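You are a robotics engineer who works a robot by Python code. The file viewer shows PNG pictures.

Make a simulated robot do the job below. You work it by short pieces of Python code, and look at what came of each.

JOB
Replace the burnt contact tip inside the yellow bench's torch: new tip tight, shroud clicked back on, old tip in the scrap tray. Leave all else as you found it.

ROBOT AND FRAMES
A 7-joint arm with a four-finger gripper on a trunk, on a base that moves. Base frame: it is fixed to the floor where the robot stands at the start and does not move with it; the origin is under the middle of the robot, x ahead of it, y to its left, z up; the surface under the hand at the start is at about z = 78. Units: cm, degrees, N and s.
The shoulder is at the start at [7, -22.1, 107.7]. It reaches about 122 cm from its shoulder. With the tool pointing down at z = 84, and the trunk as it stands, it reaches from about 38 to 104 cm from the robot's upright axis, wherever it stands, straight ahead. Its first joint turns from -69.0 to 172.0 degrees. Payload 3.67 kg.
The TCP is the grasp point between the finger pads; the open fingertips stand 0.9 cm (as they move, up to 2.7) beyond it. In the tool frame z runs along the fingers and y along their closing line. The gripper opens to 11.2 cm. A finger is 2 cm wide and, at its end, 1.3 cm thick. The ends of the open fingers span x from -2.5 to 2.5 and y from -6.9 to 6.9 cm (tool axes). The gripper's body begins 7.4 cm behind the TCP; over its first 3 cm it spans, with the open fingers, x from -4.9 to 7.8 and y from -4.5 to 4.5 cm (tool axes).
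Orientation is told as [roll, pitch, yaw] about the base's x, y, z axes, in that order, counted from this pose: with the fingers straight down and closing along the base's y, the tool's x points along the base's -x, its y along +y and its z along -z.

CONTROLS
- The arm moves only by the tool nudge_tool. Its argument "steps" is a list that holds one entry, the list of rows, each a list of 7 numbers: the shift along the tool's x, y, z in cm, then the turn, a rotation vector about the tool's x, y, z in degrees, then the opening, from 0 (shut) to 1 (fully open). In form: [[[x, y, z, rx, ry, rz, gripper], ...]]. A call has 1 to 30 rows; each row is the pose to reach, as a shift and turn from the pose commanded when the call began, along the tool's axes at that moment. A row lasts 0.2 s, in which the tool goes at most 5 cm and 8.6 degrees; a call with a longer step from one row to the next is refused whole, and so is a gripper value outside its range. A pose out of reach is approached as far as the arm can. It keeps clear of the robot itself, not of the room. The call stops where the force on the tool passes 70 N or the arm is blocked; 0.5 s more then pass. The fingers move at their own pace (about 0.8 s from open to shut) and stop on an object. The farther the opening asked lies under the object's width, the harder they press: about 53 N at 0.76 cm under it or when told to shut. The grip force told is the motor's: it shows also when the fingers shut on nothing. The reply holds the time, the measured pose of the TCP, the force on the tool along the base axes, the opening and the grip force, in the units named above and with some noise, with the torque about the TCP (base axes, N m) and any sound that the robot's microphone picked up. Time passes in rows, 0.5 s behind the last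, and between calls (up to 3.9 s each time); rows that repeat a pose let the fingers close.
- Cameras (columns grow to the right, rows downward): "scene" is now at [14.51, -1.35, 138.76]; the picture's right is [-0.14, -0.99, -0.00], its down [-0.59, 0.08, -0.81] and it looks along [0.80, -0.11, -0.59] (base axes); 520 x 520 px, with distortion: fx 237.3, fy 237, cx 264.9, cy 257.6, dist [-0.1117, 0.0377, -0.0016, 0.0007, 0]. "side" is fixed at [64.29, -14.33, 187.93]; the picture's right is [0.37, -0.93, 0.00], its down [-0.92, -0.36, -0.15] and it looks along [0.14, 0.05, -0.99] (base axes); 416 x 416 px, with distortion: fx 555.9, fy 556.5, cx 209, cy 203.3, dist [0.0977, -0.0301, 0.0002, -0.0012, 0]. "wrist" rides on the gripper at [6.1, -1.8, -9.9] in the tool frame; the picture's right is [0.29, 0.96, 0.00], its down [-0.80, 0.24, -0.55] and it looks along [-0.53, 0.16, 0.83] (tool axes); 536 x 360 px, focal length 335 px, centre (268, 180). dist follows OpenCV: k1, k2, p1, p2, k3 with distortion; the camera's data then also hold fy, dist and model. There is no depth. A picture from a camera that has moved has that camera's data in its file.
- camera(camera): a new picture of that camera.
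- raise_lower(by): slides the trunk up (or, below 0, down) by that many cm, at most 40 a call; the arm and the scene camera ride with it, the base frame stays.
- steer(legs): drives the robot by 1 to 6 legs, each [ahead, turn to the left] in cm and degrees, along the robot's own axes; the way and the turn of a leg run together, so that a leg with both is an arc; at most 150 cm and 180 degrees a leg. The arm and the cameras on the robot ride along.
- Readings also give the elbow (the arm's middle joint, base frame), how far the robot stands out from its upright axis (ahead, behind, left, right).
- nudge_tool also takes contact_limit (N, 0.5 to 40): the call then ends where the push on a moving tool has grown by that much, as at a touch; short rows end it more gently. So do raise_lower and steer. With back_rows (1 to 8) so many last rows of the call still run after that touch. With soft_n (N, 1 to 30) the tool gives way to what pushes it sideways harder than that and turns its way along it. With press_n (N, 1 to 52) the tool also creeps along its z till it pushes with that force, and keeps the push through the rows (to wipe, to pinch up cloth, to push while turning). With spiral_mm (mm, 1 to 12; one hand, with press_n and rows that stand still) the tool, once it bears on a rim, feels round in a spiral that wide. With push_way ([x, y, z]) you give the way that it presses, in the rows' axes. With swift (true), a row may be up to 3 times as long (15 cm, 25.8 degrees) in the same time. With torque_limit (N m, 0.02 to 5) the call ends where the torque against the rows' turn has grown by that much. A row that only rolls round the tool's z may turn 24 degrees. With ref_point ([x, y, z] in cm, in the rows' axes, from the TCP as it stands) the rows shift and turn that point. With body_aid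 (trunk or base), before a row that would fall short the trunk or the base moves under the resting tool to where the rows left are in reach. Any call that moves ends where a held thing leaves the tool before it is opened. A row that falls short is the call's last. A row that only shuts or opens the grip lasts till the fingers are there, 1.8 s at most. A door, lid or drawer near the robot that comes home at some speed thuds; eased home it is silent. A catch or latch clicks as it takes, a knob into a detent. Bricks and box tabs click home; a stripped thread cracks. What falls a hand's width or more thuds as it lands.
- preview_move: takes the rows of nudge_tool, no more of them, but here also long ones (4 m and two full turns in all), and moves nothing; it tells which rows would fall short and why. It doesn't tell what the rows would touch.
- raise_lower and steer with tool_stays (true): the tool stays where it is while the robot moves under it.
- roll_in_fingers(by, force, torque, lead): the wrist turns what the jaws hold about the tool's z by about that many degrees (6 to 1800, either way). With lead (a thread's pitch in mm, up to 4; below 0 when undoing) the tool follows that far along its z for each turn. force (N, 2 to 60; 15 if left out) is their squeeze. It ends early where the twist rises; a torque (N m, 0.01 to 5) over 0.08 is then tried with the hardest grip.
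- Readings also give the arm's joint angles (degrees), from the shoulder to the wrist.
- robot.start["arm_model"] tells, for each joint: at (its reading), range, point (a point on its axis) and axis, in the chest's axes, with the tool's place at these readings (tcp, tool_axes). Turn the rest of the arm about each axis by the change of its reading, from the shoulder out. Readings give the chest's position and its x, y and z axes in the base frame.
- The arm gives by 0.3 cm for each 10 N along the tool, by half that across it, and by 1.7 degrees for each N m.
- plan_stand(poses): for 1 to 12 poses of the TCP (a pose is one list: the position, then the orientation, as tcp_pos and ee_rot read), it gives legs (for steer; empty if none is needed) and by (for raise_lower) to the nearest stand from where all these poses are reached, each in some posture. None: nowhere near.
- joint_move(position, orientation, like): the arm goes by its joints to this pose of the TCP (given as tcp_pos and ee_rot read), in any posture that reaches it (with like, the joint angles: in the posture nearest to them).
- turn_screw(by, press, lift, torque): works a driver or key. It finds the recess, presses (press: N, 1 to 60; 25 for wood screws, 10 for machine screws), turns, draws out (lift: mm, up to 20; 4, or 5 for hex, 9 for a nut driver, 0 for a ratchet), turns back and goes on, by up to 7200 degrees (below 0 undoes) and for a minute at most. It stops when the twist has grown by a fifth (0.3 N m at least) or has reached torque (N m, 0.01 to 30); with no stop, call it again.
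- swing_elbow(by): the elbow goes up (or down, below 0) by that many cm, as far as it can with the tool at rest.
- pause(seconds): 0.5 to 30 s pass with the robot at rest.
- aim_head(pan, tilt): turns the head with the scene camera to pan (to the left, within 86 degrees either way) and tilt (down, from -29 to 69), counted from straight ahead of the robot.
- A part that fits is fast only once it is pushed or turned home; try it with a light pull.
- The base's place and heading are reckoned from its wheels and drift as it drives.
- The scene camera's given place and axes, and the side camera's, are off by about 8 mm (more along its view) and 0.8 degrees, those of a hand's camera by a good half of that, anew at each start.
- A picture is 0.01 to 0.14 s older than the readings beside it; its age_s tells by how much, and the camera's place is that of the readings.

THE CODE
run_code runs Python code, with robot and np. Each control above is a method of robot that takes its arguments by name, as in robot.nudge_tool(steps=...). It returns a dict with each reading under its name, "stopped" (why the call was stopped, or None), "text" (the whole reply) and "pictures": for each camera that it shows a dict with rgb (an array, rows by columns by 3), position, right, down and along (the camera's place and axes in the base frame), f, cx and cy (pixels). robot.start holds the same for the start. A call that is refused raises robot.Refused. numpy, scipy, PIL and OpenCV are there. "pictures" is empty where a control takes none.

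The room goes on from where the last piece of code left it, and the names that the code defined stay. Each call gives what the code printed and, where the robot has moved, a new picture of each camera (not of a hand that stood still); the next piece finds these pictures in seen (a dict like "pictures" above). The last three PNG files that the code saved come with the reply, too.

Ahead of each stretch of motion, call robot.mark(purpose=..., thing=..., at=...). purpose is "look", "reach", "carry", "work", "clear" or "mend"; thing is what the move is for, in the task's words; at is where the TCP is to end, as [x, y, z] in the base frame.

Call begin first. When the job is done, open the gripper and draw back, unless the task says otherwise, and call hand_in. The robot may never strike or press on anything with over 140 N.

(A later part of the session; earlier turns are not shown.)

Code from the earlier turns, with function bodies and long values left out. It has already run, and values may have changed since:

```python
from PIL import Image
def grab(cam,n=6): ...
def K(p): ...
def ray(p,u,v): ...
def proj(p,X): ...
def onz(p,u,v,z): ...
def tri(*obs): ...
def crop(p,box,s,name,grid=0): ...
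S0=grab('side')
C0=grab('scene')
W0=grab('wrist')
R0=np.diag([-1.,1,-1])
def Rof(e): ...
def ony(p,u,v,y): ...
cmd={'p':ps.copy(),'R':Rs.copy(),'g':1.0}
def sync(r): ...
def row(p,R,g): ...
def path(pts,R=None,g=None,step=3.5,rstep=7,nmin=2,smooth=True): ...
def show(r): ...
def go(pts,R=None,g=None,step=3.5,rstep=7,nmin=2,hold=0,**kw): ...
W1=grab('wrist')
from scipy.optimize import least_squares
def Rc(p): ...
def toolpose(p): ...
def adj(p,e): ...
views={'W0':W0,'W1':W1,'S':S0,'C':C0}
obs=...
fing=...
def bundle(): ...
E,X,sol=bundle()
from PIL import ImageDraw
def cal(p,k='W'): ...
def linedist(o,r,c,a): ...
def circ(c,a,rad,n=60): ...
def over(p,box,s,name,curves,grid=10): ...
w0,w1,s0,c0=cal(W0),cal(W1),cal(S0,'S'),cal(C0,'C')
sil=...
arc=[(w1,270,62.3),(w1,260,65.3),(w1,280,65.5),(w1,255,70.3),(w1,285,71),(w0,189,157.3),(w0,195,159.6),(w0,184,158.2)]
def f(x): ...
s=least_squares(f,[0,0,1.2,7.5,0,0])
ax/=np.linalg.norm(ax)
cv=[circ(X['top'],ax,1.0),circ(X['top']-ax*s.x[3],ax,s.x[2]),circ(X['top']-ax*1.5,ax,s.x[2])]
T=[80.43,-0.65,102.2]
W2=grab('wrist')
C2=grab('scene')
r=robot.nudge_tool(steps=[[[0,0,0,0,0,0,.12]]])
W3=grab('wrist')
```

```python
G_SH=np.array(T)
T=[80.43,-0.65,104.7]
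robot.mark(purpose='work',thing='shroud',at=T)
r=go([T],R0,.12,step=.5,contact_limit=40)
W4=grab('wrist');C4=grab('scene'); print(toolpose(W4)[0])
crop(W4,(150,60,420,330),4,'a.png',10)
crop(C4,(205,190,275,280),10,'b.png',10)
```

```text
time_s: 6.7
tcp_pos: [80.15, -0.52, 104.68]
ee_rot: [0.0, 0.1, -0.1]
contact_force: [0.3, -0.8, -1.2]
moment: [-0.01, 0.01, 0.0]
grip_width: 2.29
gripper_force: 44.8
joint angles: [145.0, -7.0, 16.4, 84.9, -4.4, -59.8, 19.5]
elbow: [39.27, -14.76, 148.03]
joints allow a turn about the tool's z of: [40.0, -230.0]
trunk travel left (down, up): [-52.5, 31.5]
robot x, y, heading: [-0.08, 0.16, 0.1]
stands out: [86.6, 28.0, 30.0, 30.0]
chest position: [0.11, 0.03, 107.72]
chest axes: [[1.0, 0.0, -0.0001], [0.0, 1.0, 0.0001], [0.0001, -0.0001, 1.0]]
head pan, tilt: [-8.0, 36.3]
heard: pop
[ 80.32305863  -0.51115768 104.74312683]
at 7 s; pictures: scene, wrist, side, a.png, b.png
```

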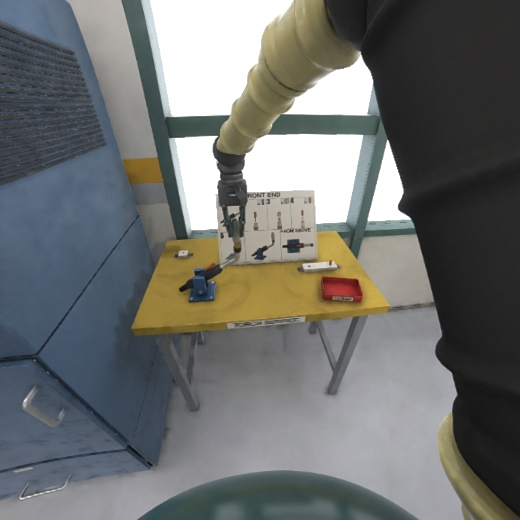

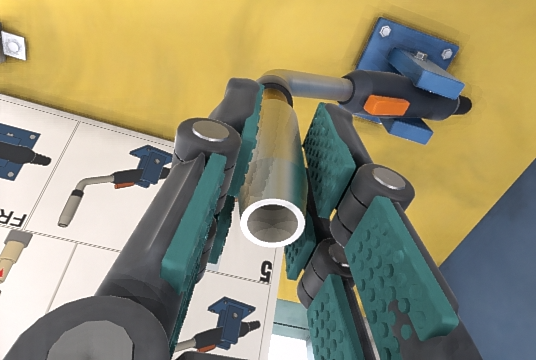

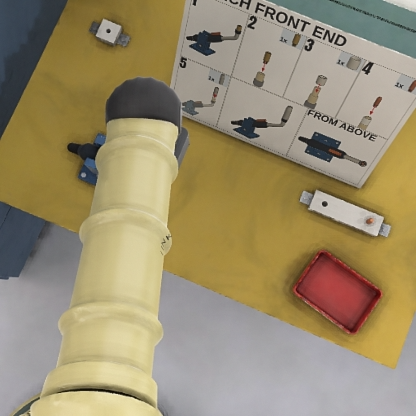

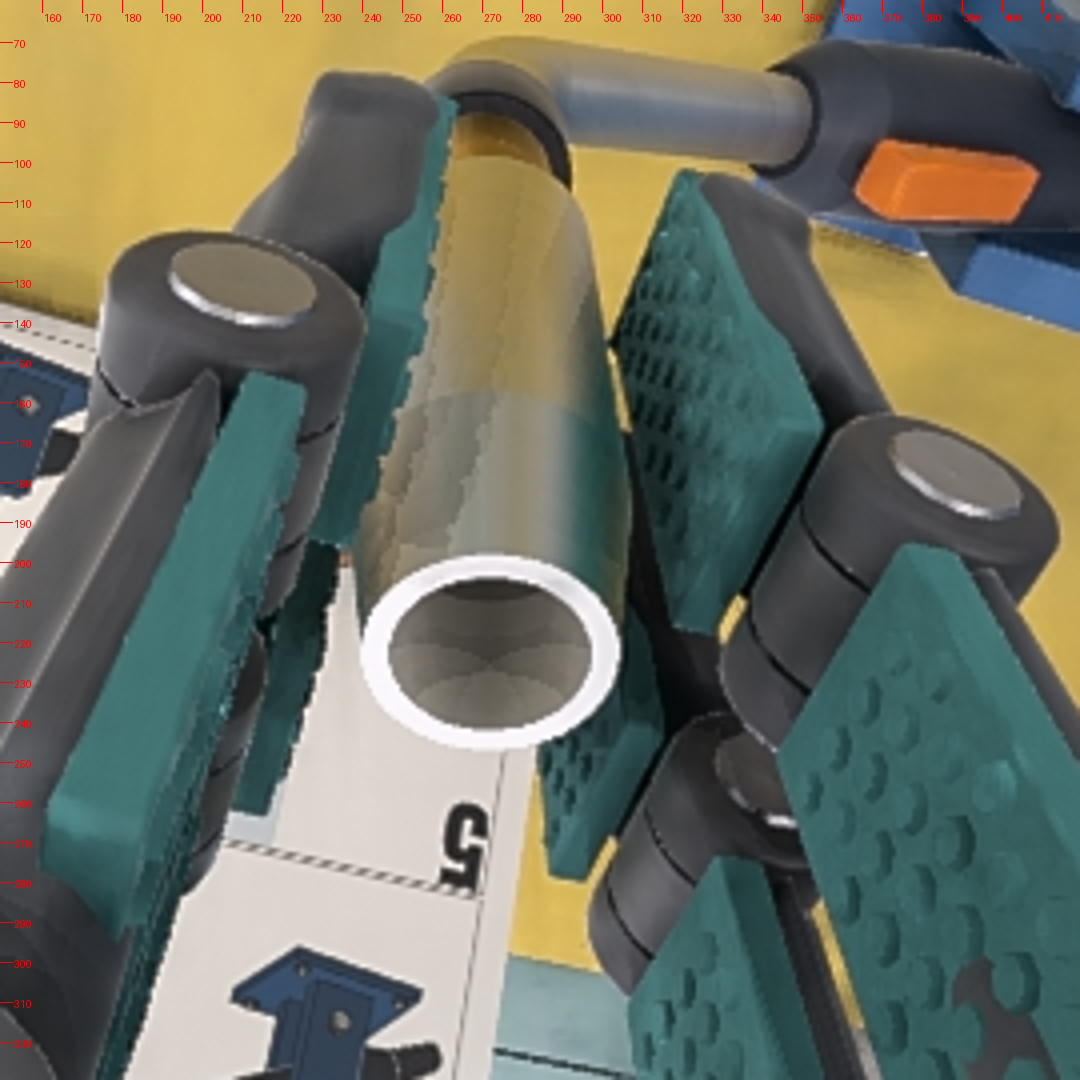

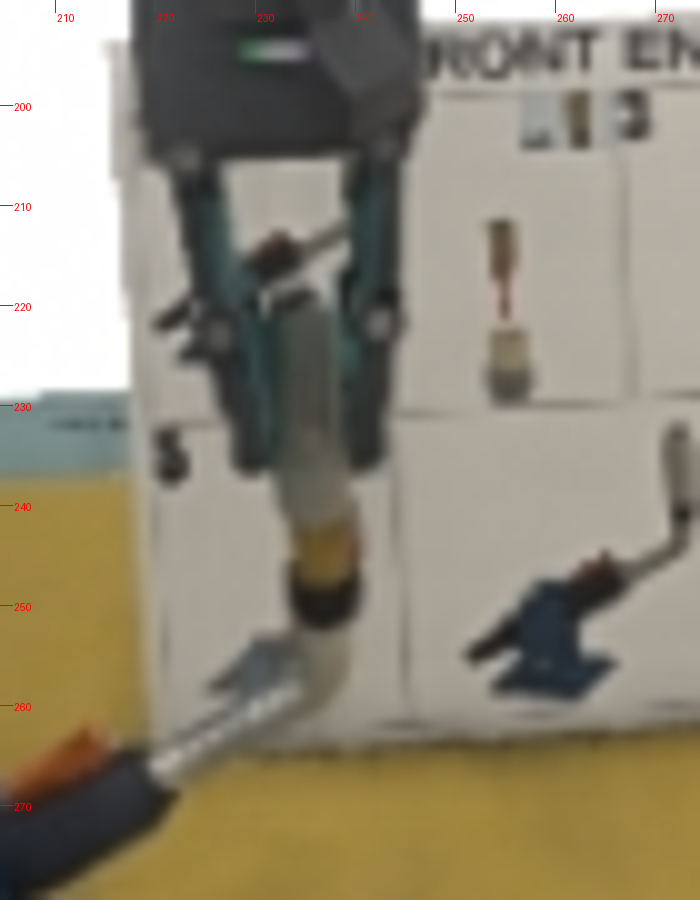

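```python
T=[80.43,-0.65,111.2]
robot.mark(purpose='carry',thing='shroud',at=T)
r=go([T],R0,.12,step=1.5)
W5=grab('wrist');C5=grab('scene',12); print(toolpose(W5)[0])
crop(W5,(200,30,360,260),4.5,'a.png',10)
crop(C5,(210,195,265,265),14,'b.png',10)
```

```text
time_s: 8.4
tcp_pos: [80.31, -0.57, 111.25]
ee_rot: [0.0, 0.0, 0.0]
contact_force: [-0.6, 0.3, -0.6]
moment: [0.01, 0.0, 0.01]
grip_width: 2.29
gripper_force: 44.9
joint angles: [147.8, -6.4, 16.8, 81.4, -3.9, -66.1, 19.1]
elbow: [37.33, -15.26, 149.46]
joints allow a turn about the tool's z of: [40.0, -230.0]
trunk travel left (down, up): [-52.5, 31.5]
robot x, y, heading: [-0.08, 0.16, 0.1]
stands out: [86.4, 28.0, 30.0, 30.0]
chest position: [0.11, 0.03, 107.72]
chest axes: [[1.0, 0.0, -0.0001], [0.0, 1.0, 0.0001], [0.0001, -0.0001, 1.0]]
head pan, tilt: [-8.0, 36.3]
[ 80.51270429  -0.4936121  111.19669907]
at 8 s; pictures: scene, wrist, side, a.png, b.png
```

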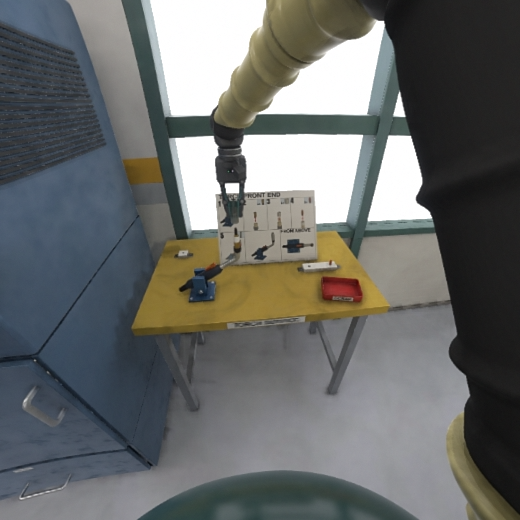

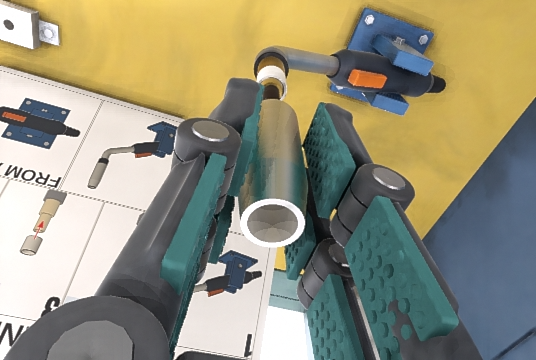

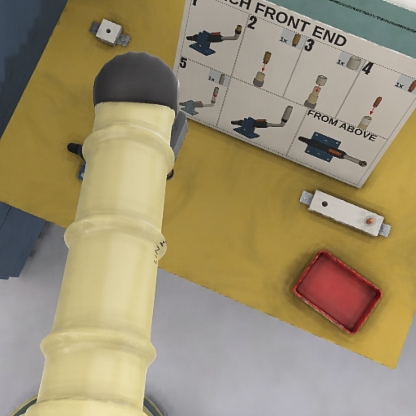

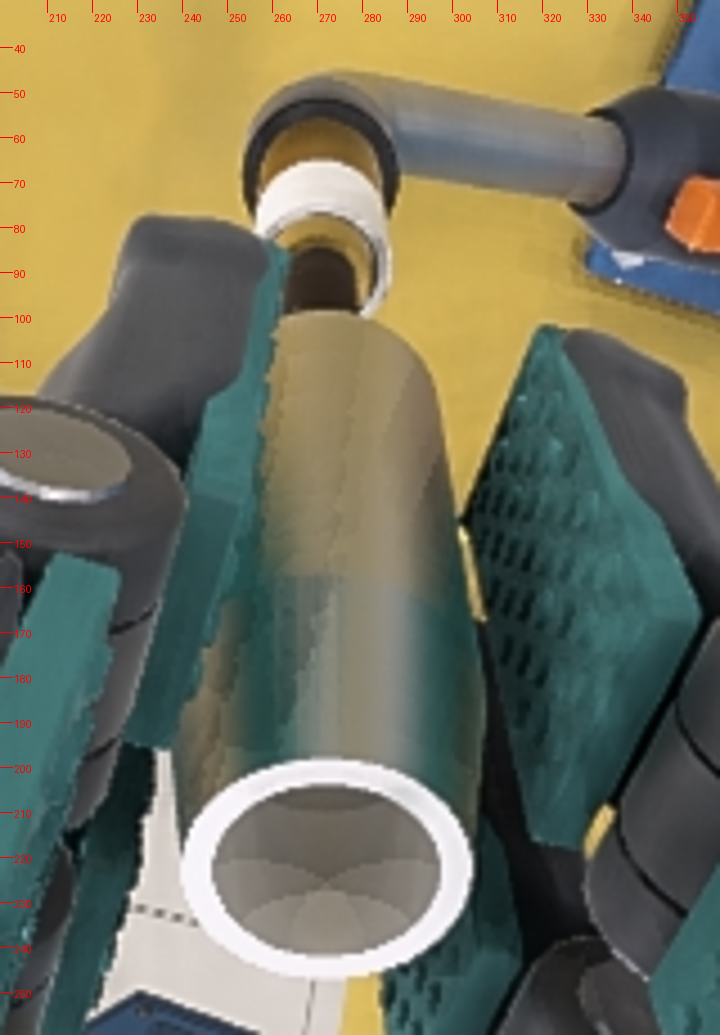

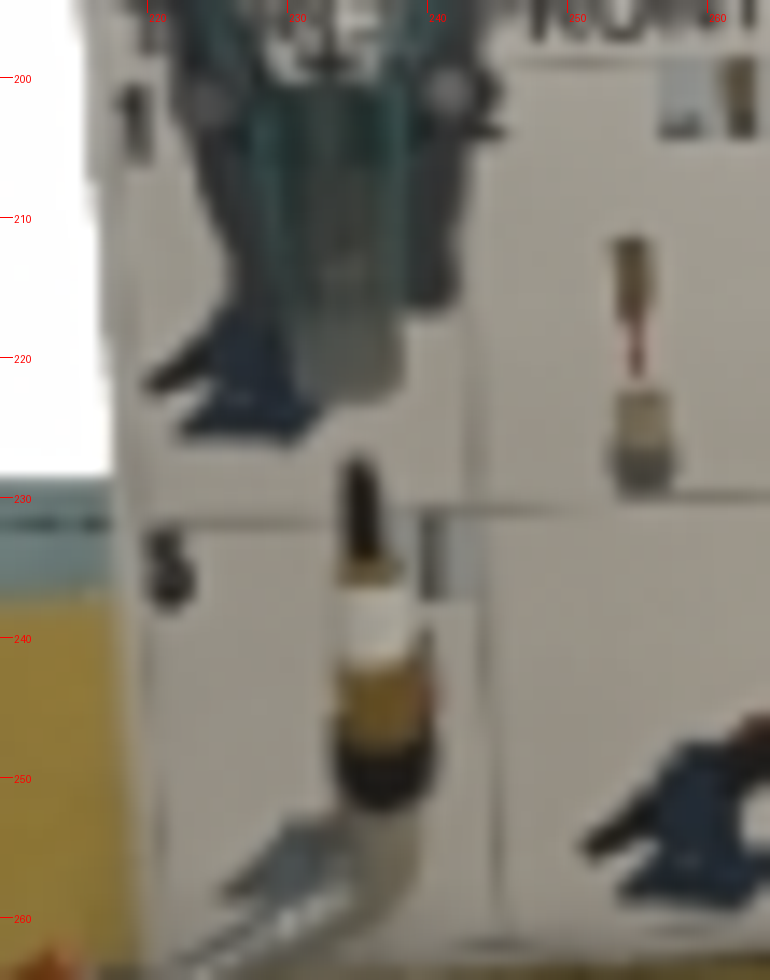

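```python
PK=np.array([79.0,-14.0,83.4])
robot.mark(purpose='carry',thing='shroud',at=list(PK))
r=go([[80,-7,111.5],[79,-14,104],[79,-14,84.8]],R0,.12,step=4)
W6=grab('wrist',3)
r=go([[79,-14,82.6]],R0,.12,step=.2,contact_limit=3)
W7=grab('wrist');C7=grab('scene'); print(toolpose(W7)[0])
crop(W7,(150,60,420,330),4,'a.png',10)
crop(C7,(245,235,315,305),12,'b.png',10)
```

```text
time_s: 11.3
tcp_pos: [78.99, -14.1, 84.72]
ee_rot: [0.0, 0.1, -0.1]
contact_force: [1.0, 0.6, -0.9]
moment: [-0.01, -0.04, -0.01]
grip_width: 2.29
gripper_force: 45.1
joint angles: [134.8, -0.1, 8.9, 96.1, -9.8, -39.5, 14.0]
elbow: [46.38, -21.75, 141.82]
joints allow a turn about the tool's z of: [90.0, -220.0]
trunk travel left (down, up): [-52.5, 31.5]
robot x, y, heading: [-0.08, 0.16, 0.1]
stands out: [85.4, 28.0, 30.0, 30.0]
chest position: [0.13, 0.01, 107.68]
chest axes: [[1.0, 0.0, -0.0002], [0.0, 1.0, 0.0003], [0.0002, -0.0003, 1.0]]
head pan, tilt: [-8.0, 36.3]
time_s: 14.1
tcp_pos: [78.91, -13.94, 83.36]
ee_rot: [0.0, 0.0, -0.1]
contact_force: [-0.5, 0.3, 1.0]
moment: [-0.02, -0.01, -0.01]
grip_width: 2.29
gripper_force: 44.8
joint angles: [133.6, -0.3, 8.8, 95.9, -9.9, -38.4, 14.0]
elbow: [47.27, -21.18, 140.95]
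joints allow a turn about the tool's z of: [90.0, -220.0]
trunk travel left (down, up): [-52.5, 31.5]
robot x, y, heading: [-0.08, 0.16, 0.1]
stands out: [85.4, 28.0, 30.0, 30.0]
chest position: [0.12, 0.02, 107.68]
chest axes: [[1.0, 0.0, -0.0001], [0.0, 1.0, 0.0002], [0.0001, -0.0002, 1.0]]
head pan, tilt: [-8.0, 36.3]
stopped in row 12: the force on the tool changed by as much as was asked; the commanded pose now lies on the row's line, as far along as the tool got
[ 78.96323066 -13.85437629  83.31836443]
at 14 s; pictures: scene, wrist, side, a.png, b.png
```

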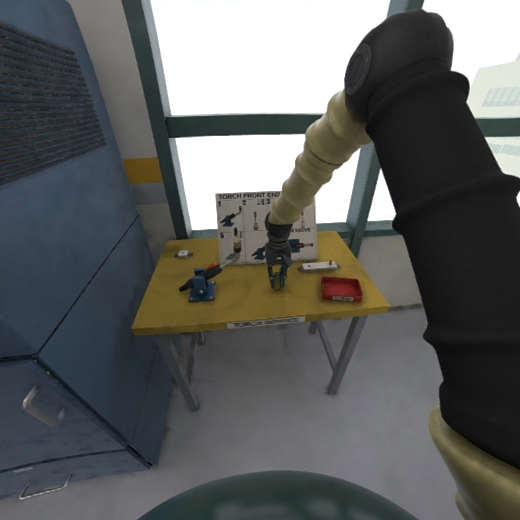

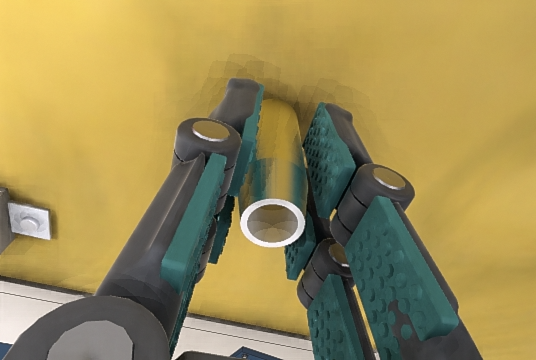

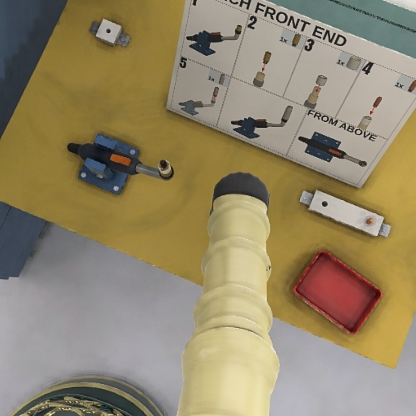

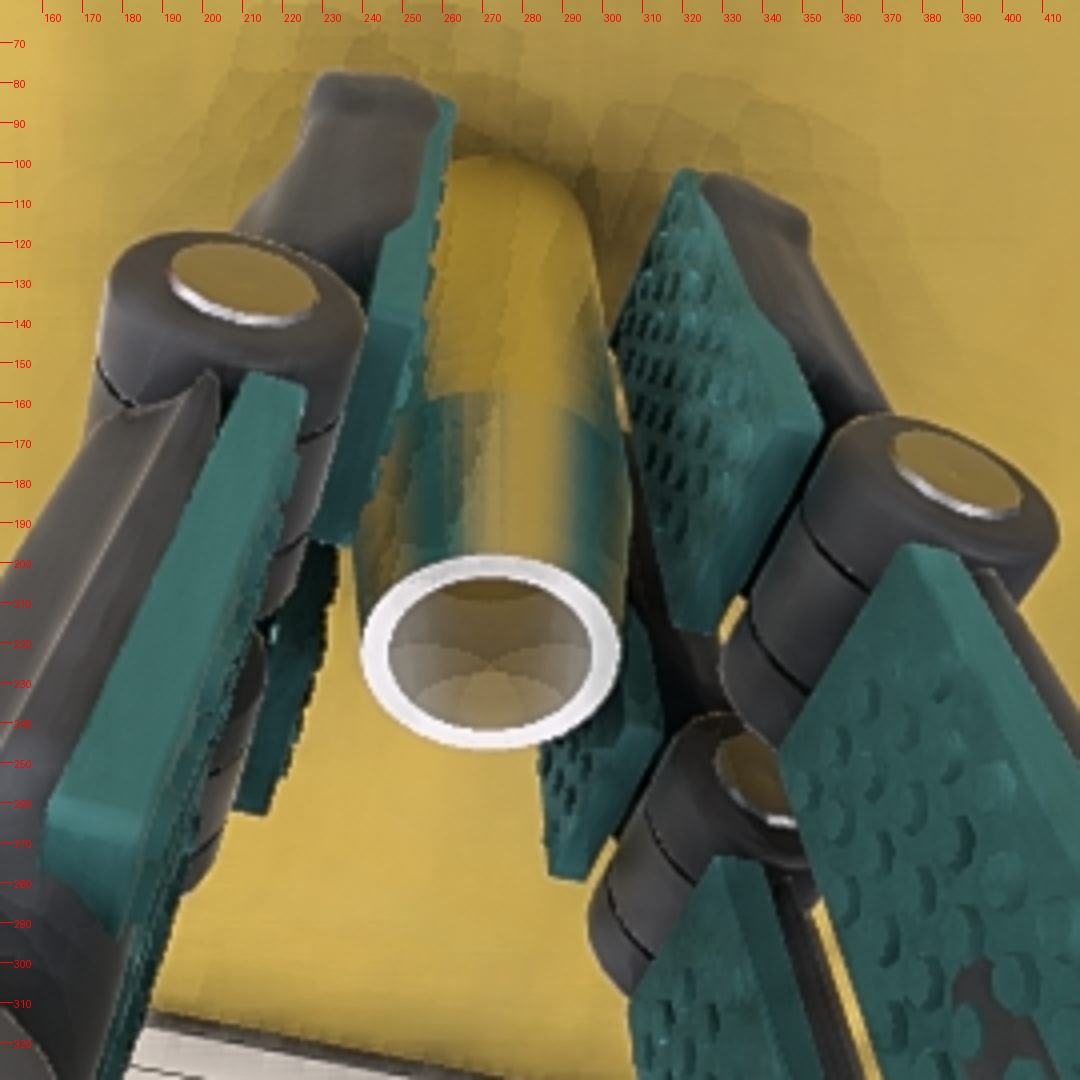

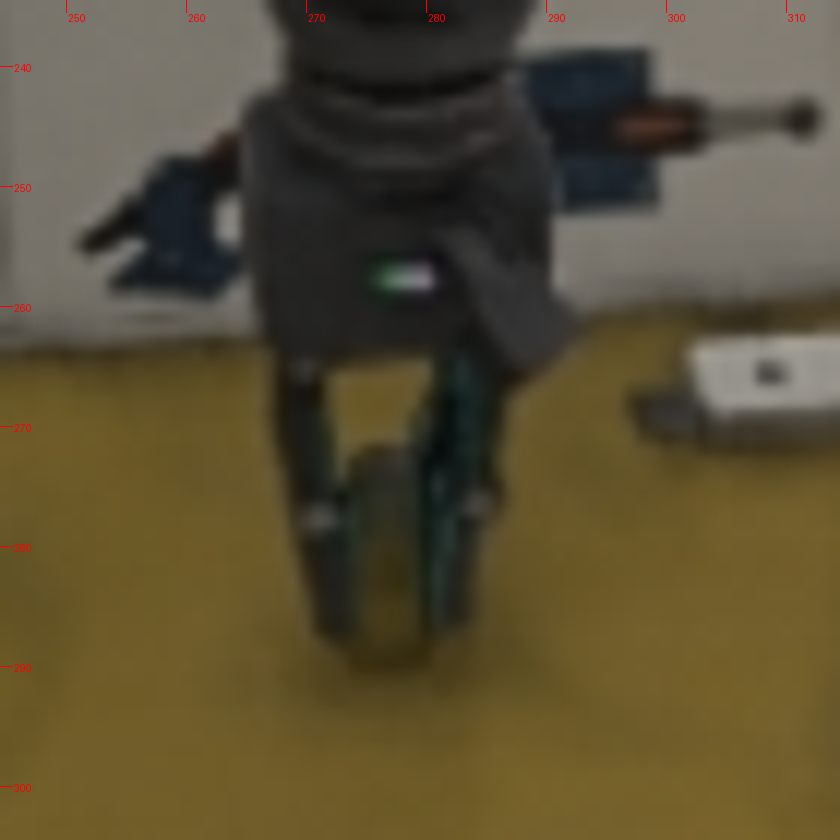

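```python
cmd['p']=np.array([79,-14,83.34]);cmd['R']=R0; PK=cmd['p'].copy()
robot.mark(purpose='clear',thing='shroud',at=[79,-14,90])
r=robot.nudge_tool(steps=[[[0,0,0,0,0,0,.36]]]); cmd['g']=.36; print(r['grip_width'],r['tcp_pos'])
W8=grab('wrist',3)
T=[80.43,-0.65,108.3]
robot.mark(purpose='reach',thing='burnt contact tip',at=T)
r=go([[79,-14,94],[79.4,-11.5,109],T],R0,.27,step=4)
W9=grab('wrist');C9=grab('scene',10);S9=grab('side',4); print(toolpose(W9)[0])
crop(W9,(220,50,330,190),7.5,'a.png',10)
crop(C9,(210,195,300,300),9,'b.png',10)
```

```text
4.05 [78.93, -13.97, 83.33]
time_s: 17.7
tcp_pos: [80.24, -0.69, 108.35]
ee_rot: [0.1, 0.0, -0.1]
contact_force: [0.1, -0.4, -0.4]
moment: [-0.01, -0.02, 0.0]
grip_width: 3.08
gripper_force: 0.0
joint angles: [146.7, -6.8, 16.3, 83.1, -3.7, -63.2, 18.9]
elbow: [38.23, -14.91, 148.64]
joints allow a turn about the tool's z of: [40.0, -230.0]
trunk travel left (down, up): [-52.5, 31.5]
robot x, y, heading: [-0.08, 0.16, 0.1]
stands out: [86.5, 28.0, 30.0, 30.0]
chest position: [0.12, 0.04, 107.72]
chest axes: [[1.0, 0.0001, -0.0002], [-0.0001, 1.0, 0.0], [0.0002, 0.0, 1.0]]
head pan, tilt: [-8.0, 36.3]
[ 80.3546691   -0.59969045 108.39830651]
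at 18 s; pictures: scene, wrist, side, a.png, b.png
```

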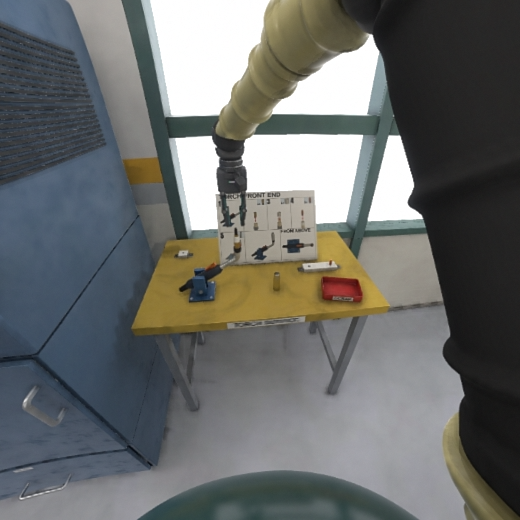

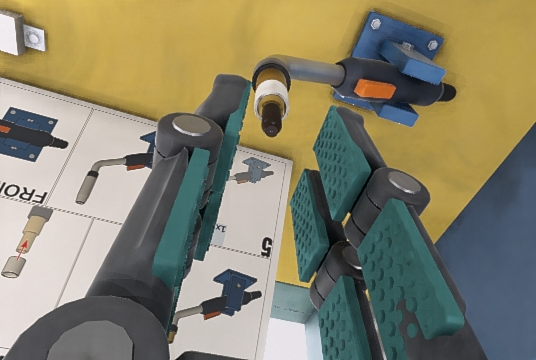

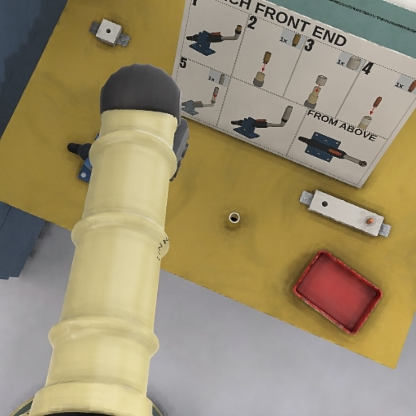

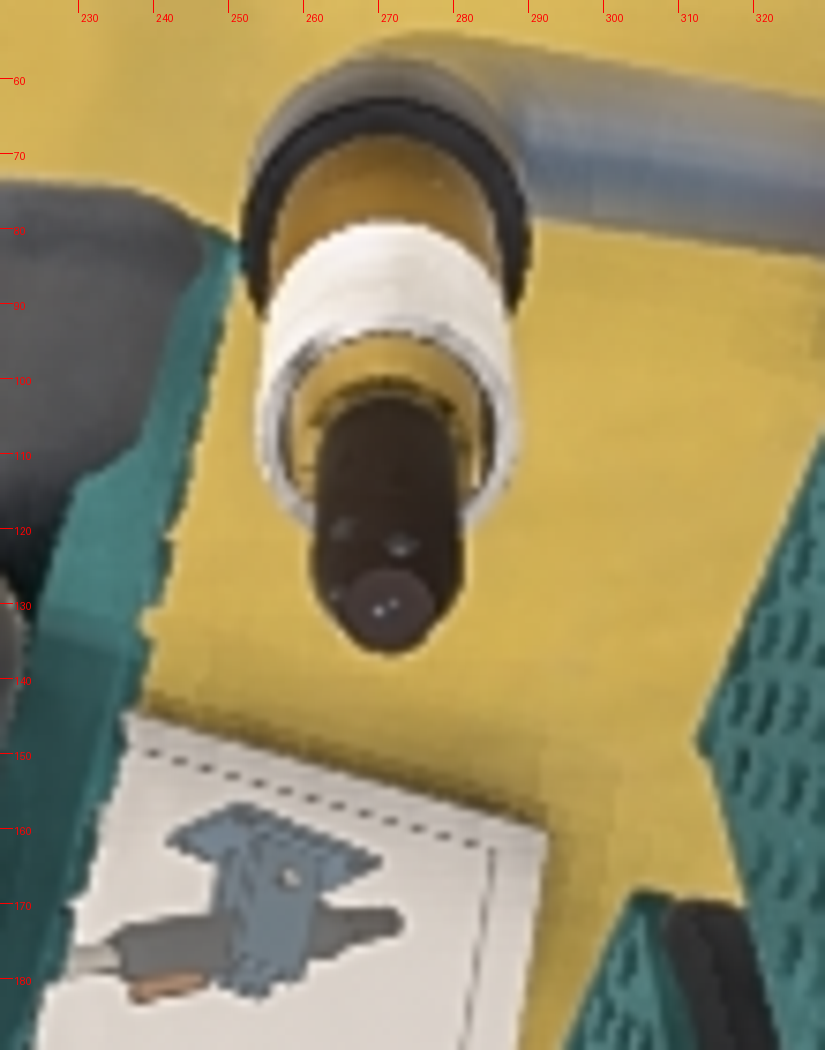

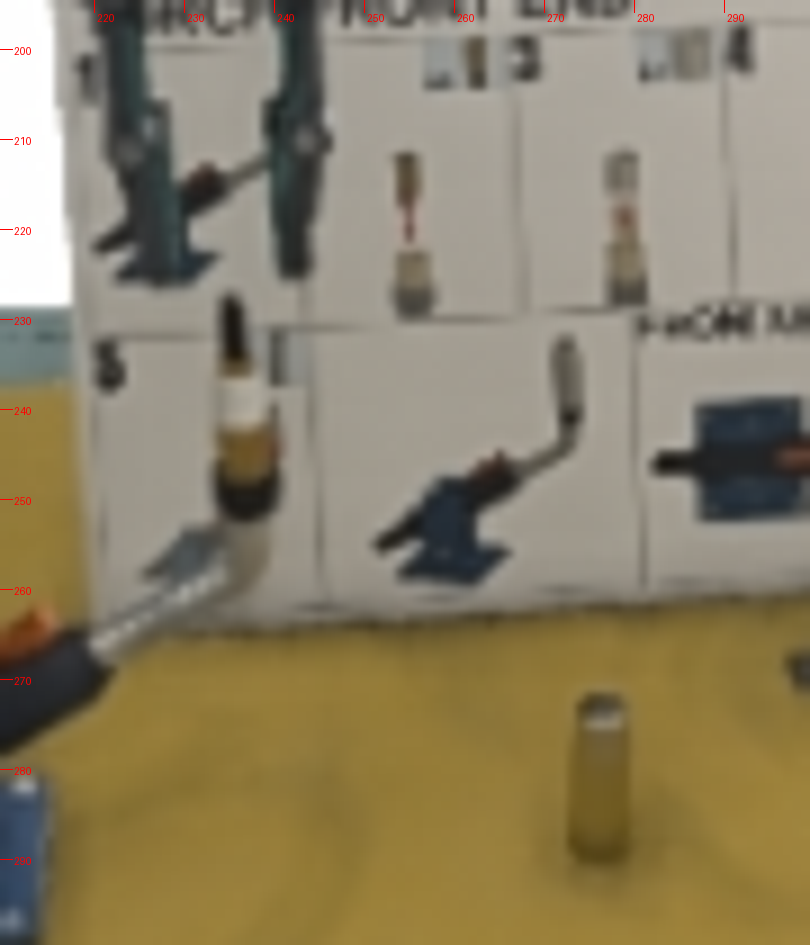

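```python
def blob(p,u,v,rad=8,thr=.5):
    g=p['rgb'].astype(float)[...,0]
    for _ in range(3):
        y,x=np.mgrid[max(0,int(v)-rad):int(v)+rad+1,int(u)-rad:int(u)+rad+1]; q=g[y,x]; lo=np.percentile(q,25); hi=np.percentile(q,95)
        w=np.clip((q-lo)/(hi-lo)*2-.5,0,1)*((x-u)**2+(y-v)**2<=(rad+.5)**2); u,v=(w*x).sum()/w.sum(),(w*y).sum()/w.sum()
    return round(u,2),round(v,2)
for k,p in dict(W0=W0,W1=W1,W2=W2,W3=W3,W4=W4,W5=W5,W9=W9).items():
    views[k]=p
    for n in ('b1','b2'):
        uv=proj(cal(p),X[n])[0]; obs[n][k]=blob(p,*uv,rad=6 if k=='W0' else 8); print(k,n,uv.round(1),obs[n][k])
obs['top']['W2']=(273.9,223.9)
obs['otip']={'W9':(271.5,131),'W1':(269.3,123.6),'W2':(273.9,218.6),'C':(235.2,227.3)}
obs['cBL']['W9']=(292.6,160.6)
fing+=[(3.98,1,0,341.5,109),(3.98,1,1,322.7,151.8),(3.98,1,2,314.3,171.2),(3.98,-1,0,238.6,78.5),(2.29,1,0,318.6,101.6),(2.29,1,1,301.3,145.3),(2.29,-1,0,263.4,86)]
E,X,sol=bundle()
AX=X['otip'][:2]
w9=cal(W9)
def zat(p,u,v,rad):  # height of a ring of this radius whose near/upper edge shows at (u,v)
    zs=np.arange(95,106,.01); c=np.array([proj(p,circ([*AX,z],[0,0,1],rad,40))[:,1].min() for z in zs]); return zs[np.argmin(abs(c-v))].round(2)
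for nm,v,wpx in [('collar top',62.5,38.7),('diffuser bottom',79,32),('diffuser top',91.3,35.5),('holder top',94.3,26),('tip bottom',102.3,18),('tip shoulder',114,20.5)]:
    z=101
    for _ in range(4):
        rad=wpx/2/335.1*((np.array([*AX,z])-w9['position'])@w9['along']); z=zat(w9,0,v,rad)
    print(nm,z,round(2*rad,2))
```

```text
W0 b1 [278.9 106. ] (np.float64(278.8), np.float64(106.0))
W0 b2 [318.4 118.1] (np.float64(318.47), np.float64(118.2))
W1 b1 [370.3  24.8] (np.float64(370.26), np.float64(25.21))
W1 b2 [425.2  45. ] (np.float64(426.0), np.float64(45.82))
W2 b1 [392.9  36.5] (np.float64(394.26), np.float64(35.92))
W2 b2 [458.1  60.5] (np.float64(460.33), np.float64(60.24))
W3 b1 [394.1  34.9] (np.float64(393.92), np.float64(35.16))
W3 b2 [459.6  58.9] (np.float64(459.66), np.float64(59.3))
W4 b1 [384.   30.9] (np.float64(384.87), np.float64(30.59))
W4 b2 [445.6  53.8] (np.float64(446.71), np.float64(53.59))
W5 b1 [368.7  17.9] (np.float64(369.13), np.float64(19.21))
W5 b2 [422.7  38. ] (np.float64(423.9), np.float64(39.62))
W9 b1 [374.3  23.8] (np.float64(375.37), np.float64(23.37))
W9 b2 [431.2  44.9] (np.float64(432.79), np.float64(44.93))
cost 30.171952598920953 189 max 3.4
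{'W': array([-0.07, -0.38,  0.08, -0.49, -0.25, -0.07]), 'S': array([ 0.39, -0.31,  0.65,  0.39, -0.01, -0.13]), 'C': array([-0.21, -0.29,  0.29,  0.72, -0.35, -0.3 ])} [0.04 0.08 0.13 0.14 0.15 0.11] [ 2.46  0.5  -0.  ] {2.29: np.float64(2.59), 3.98: np.float64(2.48), 5.58: np.float64(2.39), 11.2: np.float64(0.79)} {'W0': array([0.03, 0.04, 0.05]), 'W1': array([-0.03,  0.  , -0.01]), 'W2': array([ 0.05, -0.01, -0.03]), 'W3': array([-0.03,  0.05,  0.02]), 'W4': array([0.02, 0.  , 0.01]), 'W5': array([-0.09, -0.04, -0.02]), 'W9': array([ 0.02, -0.04, -0.02])}
top [ 80.42  -0.64 104.25] [0.09 0.04 0.2 ]
b1 [76.7   9.99 79.08] [0.09 0.12 0.28]
b2 [76.84 17.04 79.09] [0.1  0.15 0.26]
sm [106.02  23.91  79.67] [0.31 0.23 0.44]
j1 [83.91 15.39 86.72] [0.14 0.17 0.33]
j2 [83.61 11.39 87.03] [0.14 0.15 0.34]
j3 [77.87 15.35 87.02] [0.1  0.13 0.26]
j4 [77.76 11.38 87.24] [0.1  0.13 0.3 ]
cBL [95.62  7.17 78.46] [0.24 0.15 0.46]
hole [ 88.8  -29.21  79.84] [0.19 0.24 0.45]
ntip [ 88.66 -38.14  81.83] [0.26 0.31 0.58]
cBR [ 94.84 -34.71  78.07] [0.31 0.3  0.63]
otip [ 80.44  -0.64 103.99] [0.09 0.04 0.2 ]
collar top 96.98 2.45
diffuser bottom 99.26 1.85
diffuser top 101.31 1.87
holder top 101.08 1.38
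tip bottom 101.62 0.93
tip shoulder 103.18 0.98
at 18 s; pictures: none, as the robot has not moved
```

```python
T=[80.48,-0.66,104.4]
robot.mark(purpose='reach',thing='burnt contact tip',at=T)
r=go([T],R0,.19,step=1.5)
W10=grab('wrist');C10=grab('scene'); print(toolpose(W10)[0])
r=robot.nudge_tool(steps=[[[0,0,0,0,0,0,.06]]]); cmd['g']=.06; show(r)
W11=grab('wrist');C11=grab('scene')
crop(W10,(210,60,350,230),6,'a.png',10)
crop(W11,(210,60,350,230),6,'b.png',10)
crop(C11,(210,195,265,265),14,'c.png',10)
```

```text
time_s: 19.3
tcp_pos: [80.35, -0.78, 104.27]
ee_rot: [0.2, 0.1, -0.1]
contact_force: [-0.9, 0.0, -0.2]
moment: [-0.02, -0.01, 0.0]
grip_width: 2.1
gripper_force: 0.0
joint angles: [144.8, -7.2, 16.0, 85.0, -3.8, -59.5, 19.0]
elbow: [39.54, -14.8, 147.74]
joints allow a turn about the tool's z of: [30.0, -230.0]
trunk travel left (down, up): [-52.5, 31.5]
robot x, y, heading: [-0.08, 0.16, 0.1]
stands out: [86.7, 28.0, 30.0, 30.0]
chest position: [0.12, 0.03, 107.72]
chest axes: [[1.0, 0.0, -0.0002], [0.0, 1.0, 0.0001], [0.0002, -0.0001, 1.0]]
head pan, tilt: [-8.0, 36.3]
[ 80.40555056  -0.52731524 104.47509452]
time_s: 19.9
tcp_pos: [80.31, -0.65, 104.41]
ee_rot: [0.2, 0.1, -0.1]
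contact_force: [0.4, -0.3, 0.2]
mean force: [0.0, 0.03, 0.19]
moment: [-0.02, 0.0, 0.0]
grip_width: 0.64
gripper_force: 0.2
joint angles: [144.9, -7.1, 16.0, 84.9, -3.8, -59.6, 19.0]
elbow: [39.54, -14.8, 147.74]
joints allow a turn about the tool's z of: [30.0, -230.0]
trunk travel left (down, up): [-52.5, 31.5]
robot x, y, heading: [-0.08, 0.16, 0.1]
stands out: [86.7, 28.0, 30.0, 30.0]
chest position: [0.12, 0.02, 107.72]
chest axes: [[1.0, 0.0, -0.0001], [0.0, 1.0, 0.0002], [0.0001, -0.0002, 1.0]]
head pan, tilt: [-8.0, 36.3]
at 20 s; pictures: scene, wrist, side, a.png, b.png, c.png
```

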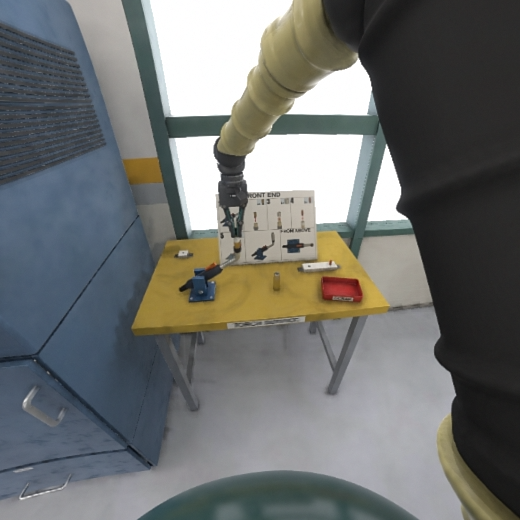

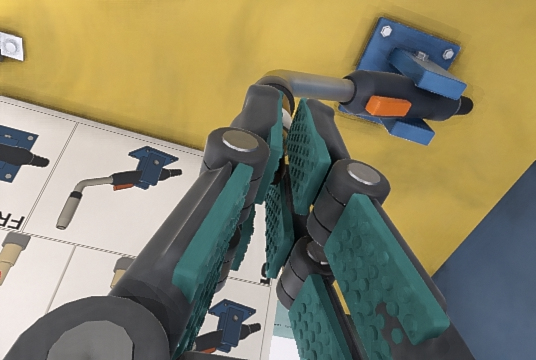

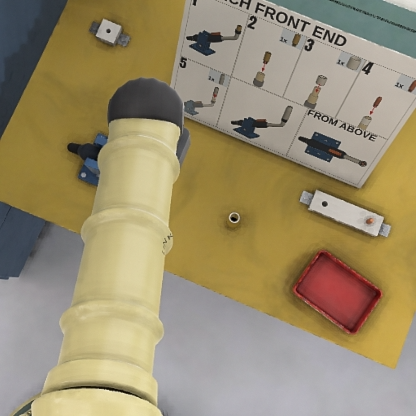

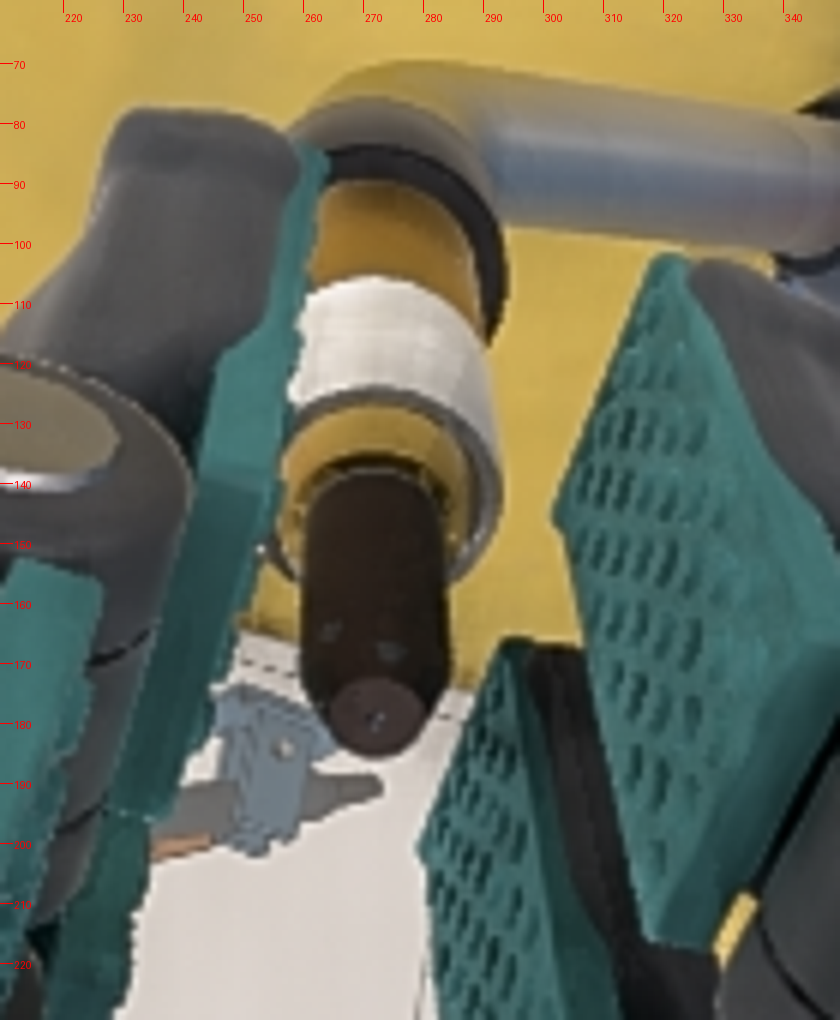

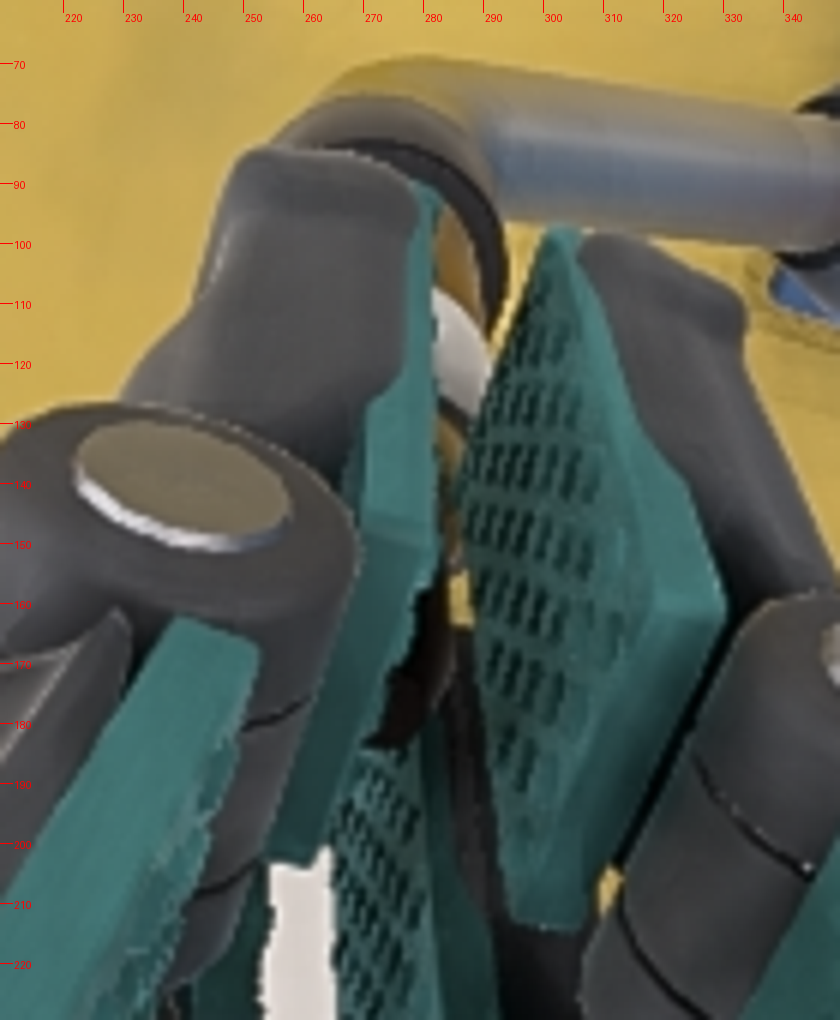

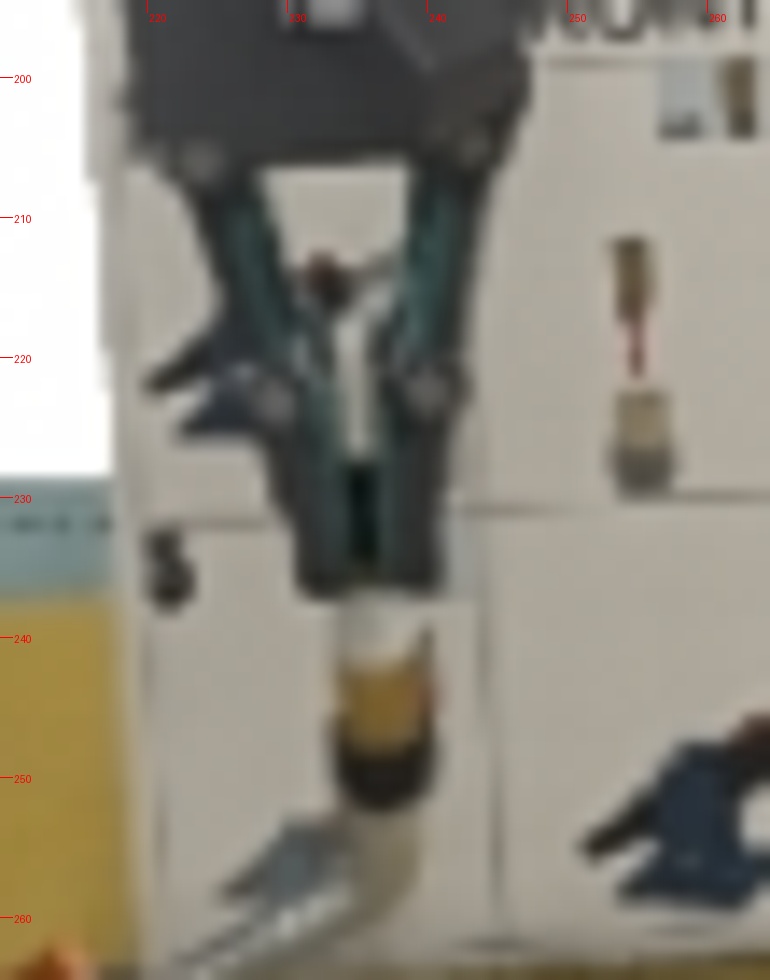

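```python
r=robot.nudge_tool(steps=[[[0,0,0,0,0,0,.0]]]); cmd['g']=.0; show(r)
W12=grab('wrist');C12=grab('scene')
crop(W12,(210,60,350,230),6,'a.png',10)
crop(C12,(210,195,265,265),14,'b.png',10)
```

```text
time_s: 20.5
tcp_pos: [80.46, -0.66, 104.4]
ee_rot: [0.3, 0.0, 0.0]
contact_force: [1.4, 0.6, 0.1]
mean force: [1.27, 0.22, 0.28]
moment: [-0.01, -0.02, 0.02]
grip_width: 0.02
gripper_force: 45.9
joint angles: [144.8, -7.1, 15.9, 84.9, -3.8, -59.5, 18.9]
elbow: [39.55, -14.68, 147.61]
joints allow a turn about the tool's z of: [30.0, -230.0]
trunk travel left (down, up): [-52.5, 31.5]
robot x, y, heading: [-0.08, 0.16, 0.1]
stands out: [86.8, 28.0, 30.0, 30.0]
chest position: [0.13, 0.03, 107.72]
chest axes: [[1.0, 0.0, -0.0003], [0.0, 1.0, 0.0001], [0.0003, -0.0001, 1.0]]
head pan, tilt: [-8.0, 36.3]
at 21 s; pictures: scene, wrist, side, a.png, b.png
```

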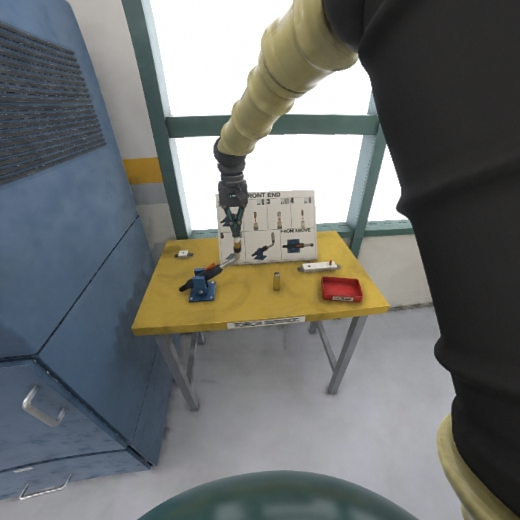

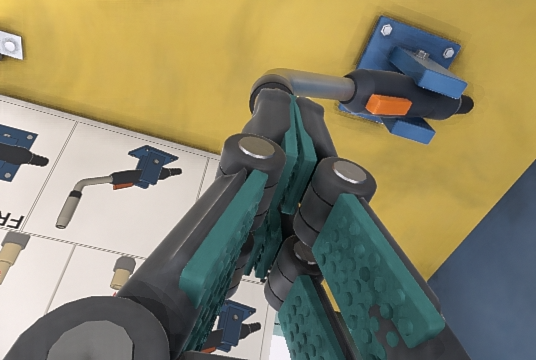

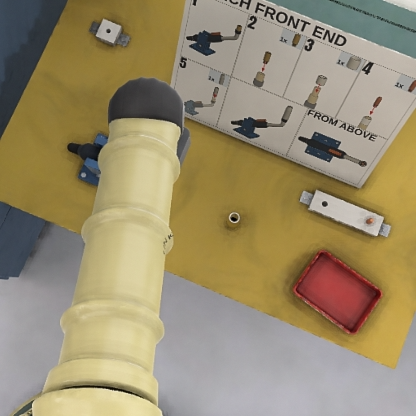

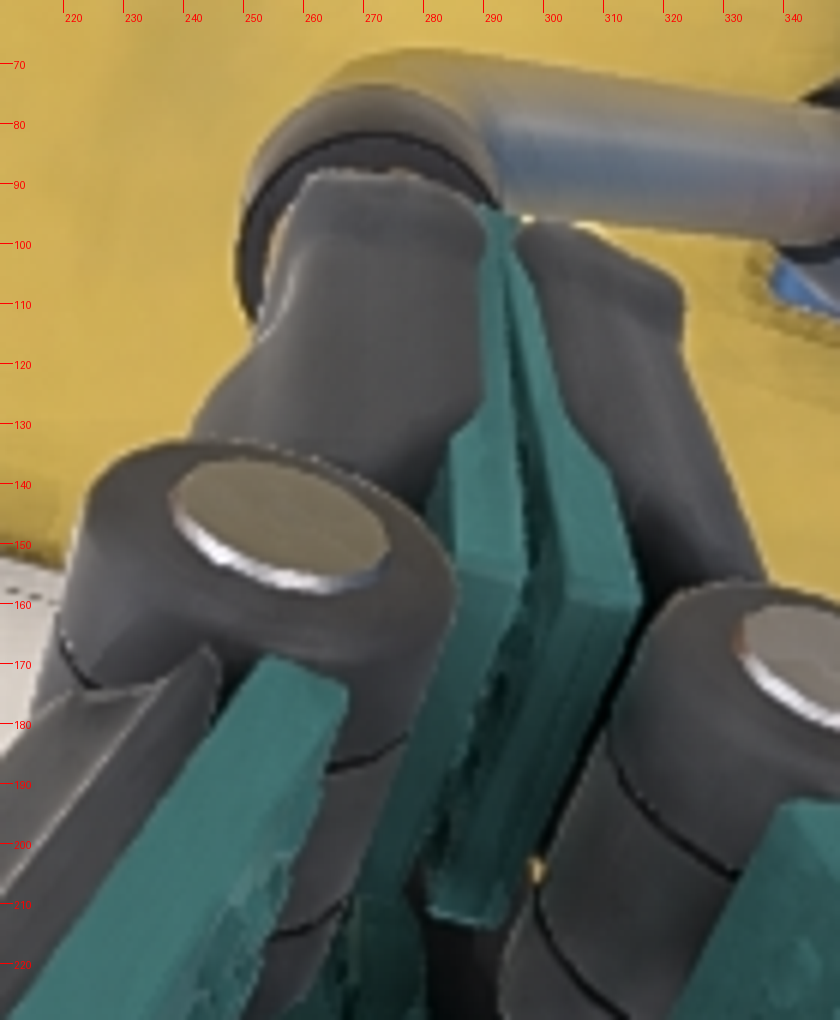

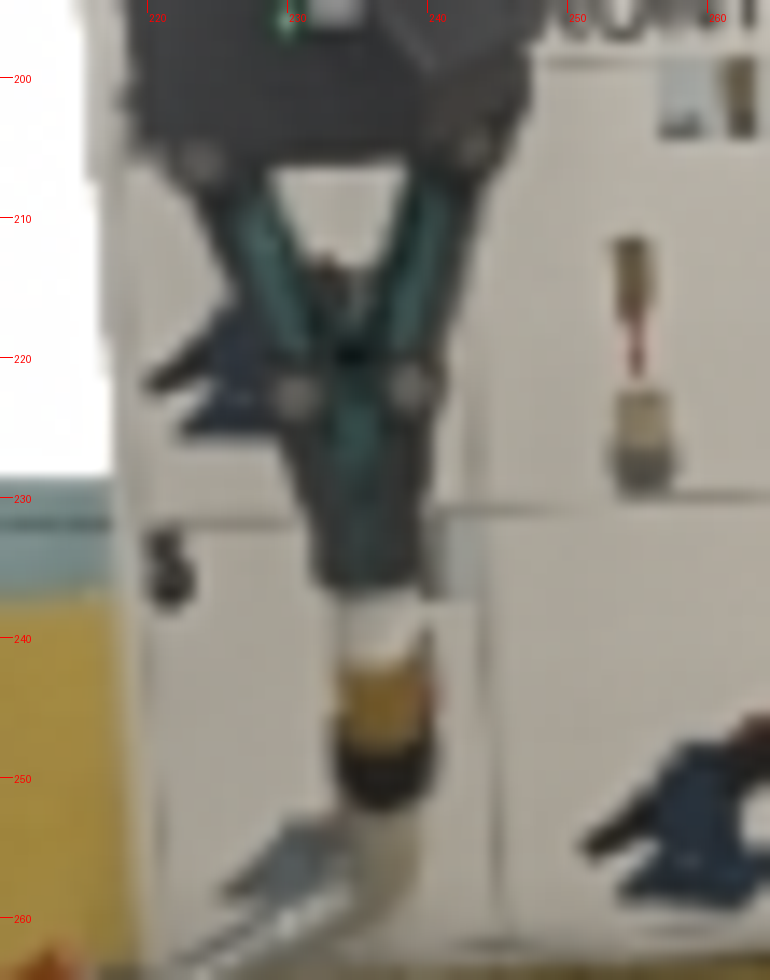

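```python
OFF=1.3
def rollrows(a0,a1,n,g,lead=0,off=OFF):
    rows=[]
    for t in np.linspace(0,1,n+1)[1:]:
        a=(a1-a0)*t; c,s_=np.cos(np.radians(a)),np.sin(np.radians(a))
        rows.append([off*(1-c),-off*s_,lead*a/360,0,0,a,g])
    return rows
for a in (30,60,90,120,150,-120,-170,-200,-230):
    try: print(a,robot.preview_move(steps=[rollrows(0,a,int(np.ceil(abs(a)/8)),0.)])['text'])
    except Exception as e: print(a,'ERR',e)
try: print(robot.preview_move(steps=[[[0,0,0,0,0,-20*i,0] for i in range(1,9)]],ref_point=[OFF,0,0])['text'])
except Exception as e: print('ERR',e)
```

```text
30 every row is in reach
60 every row is in reach
90 every row is in reach
120 every row is in reach
150 every row is in reach
-120 every row is in reach
-170 every row is in reach
-200 every row is in reach
-230 every row is in reach
every row is in reach
at 21 s; pictures: scene, wrist, side
```

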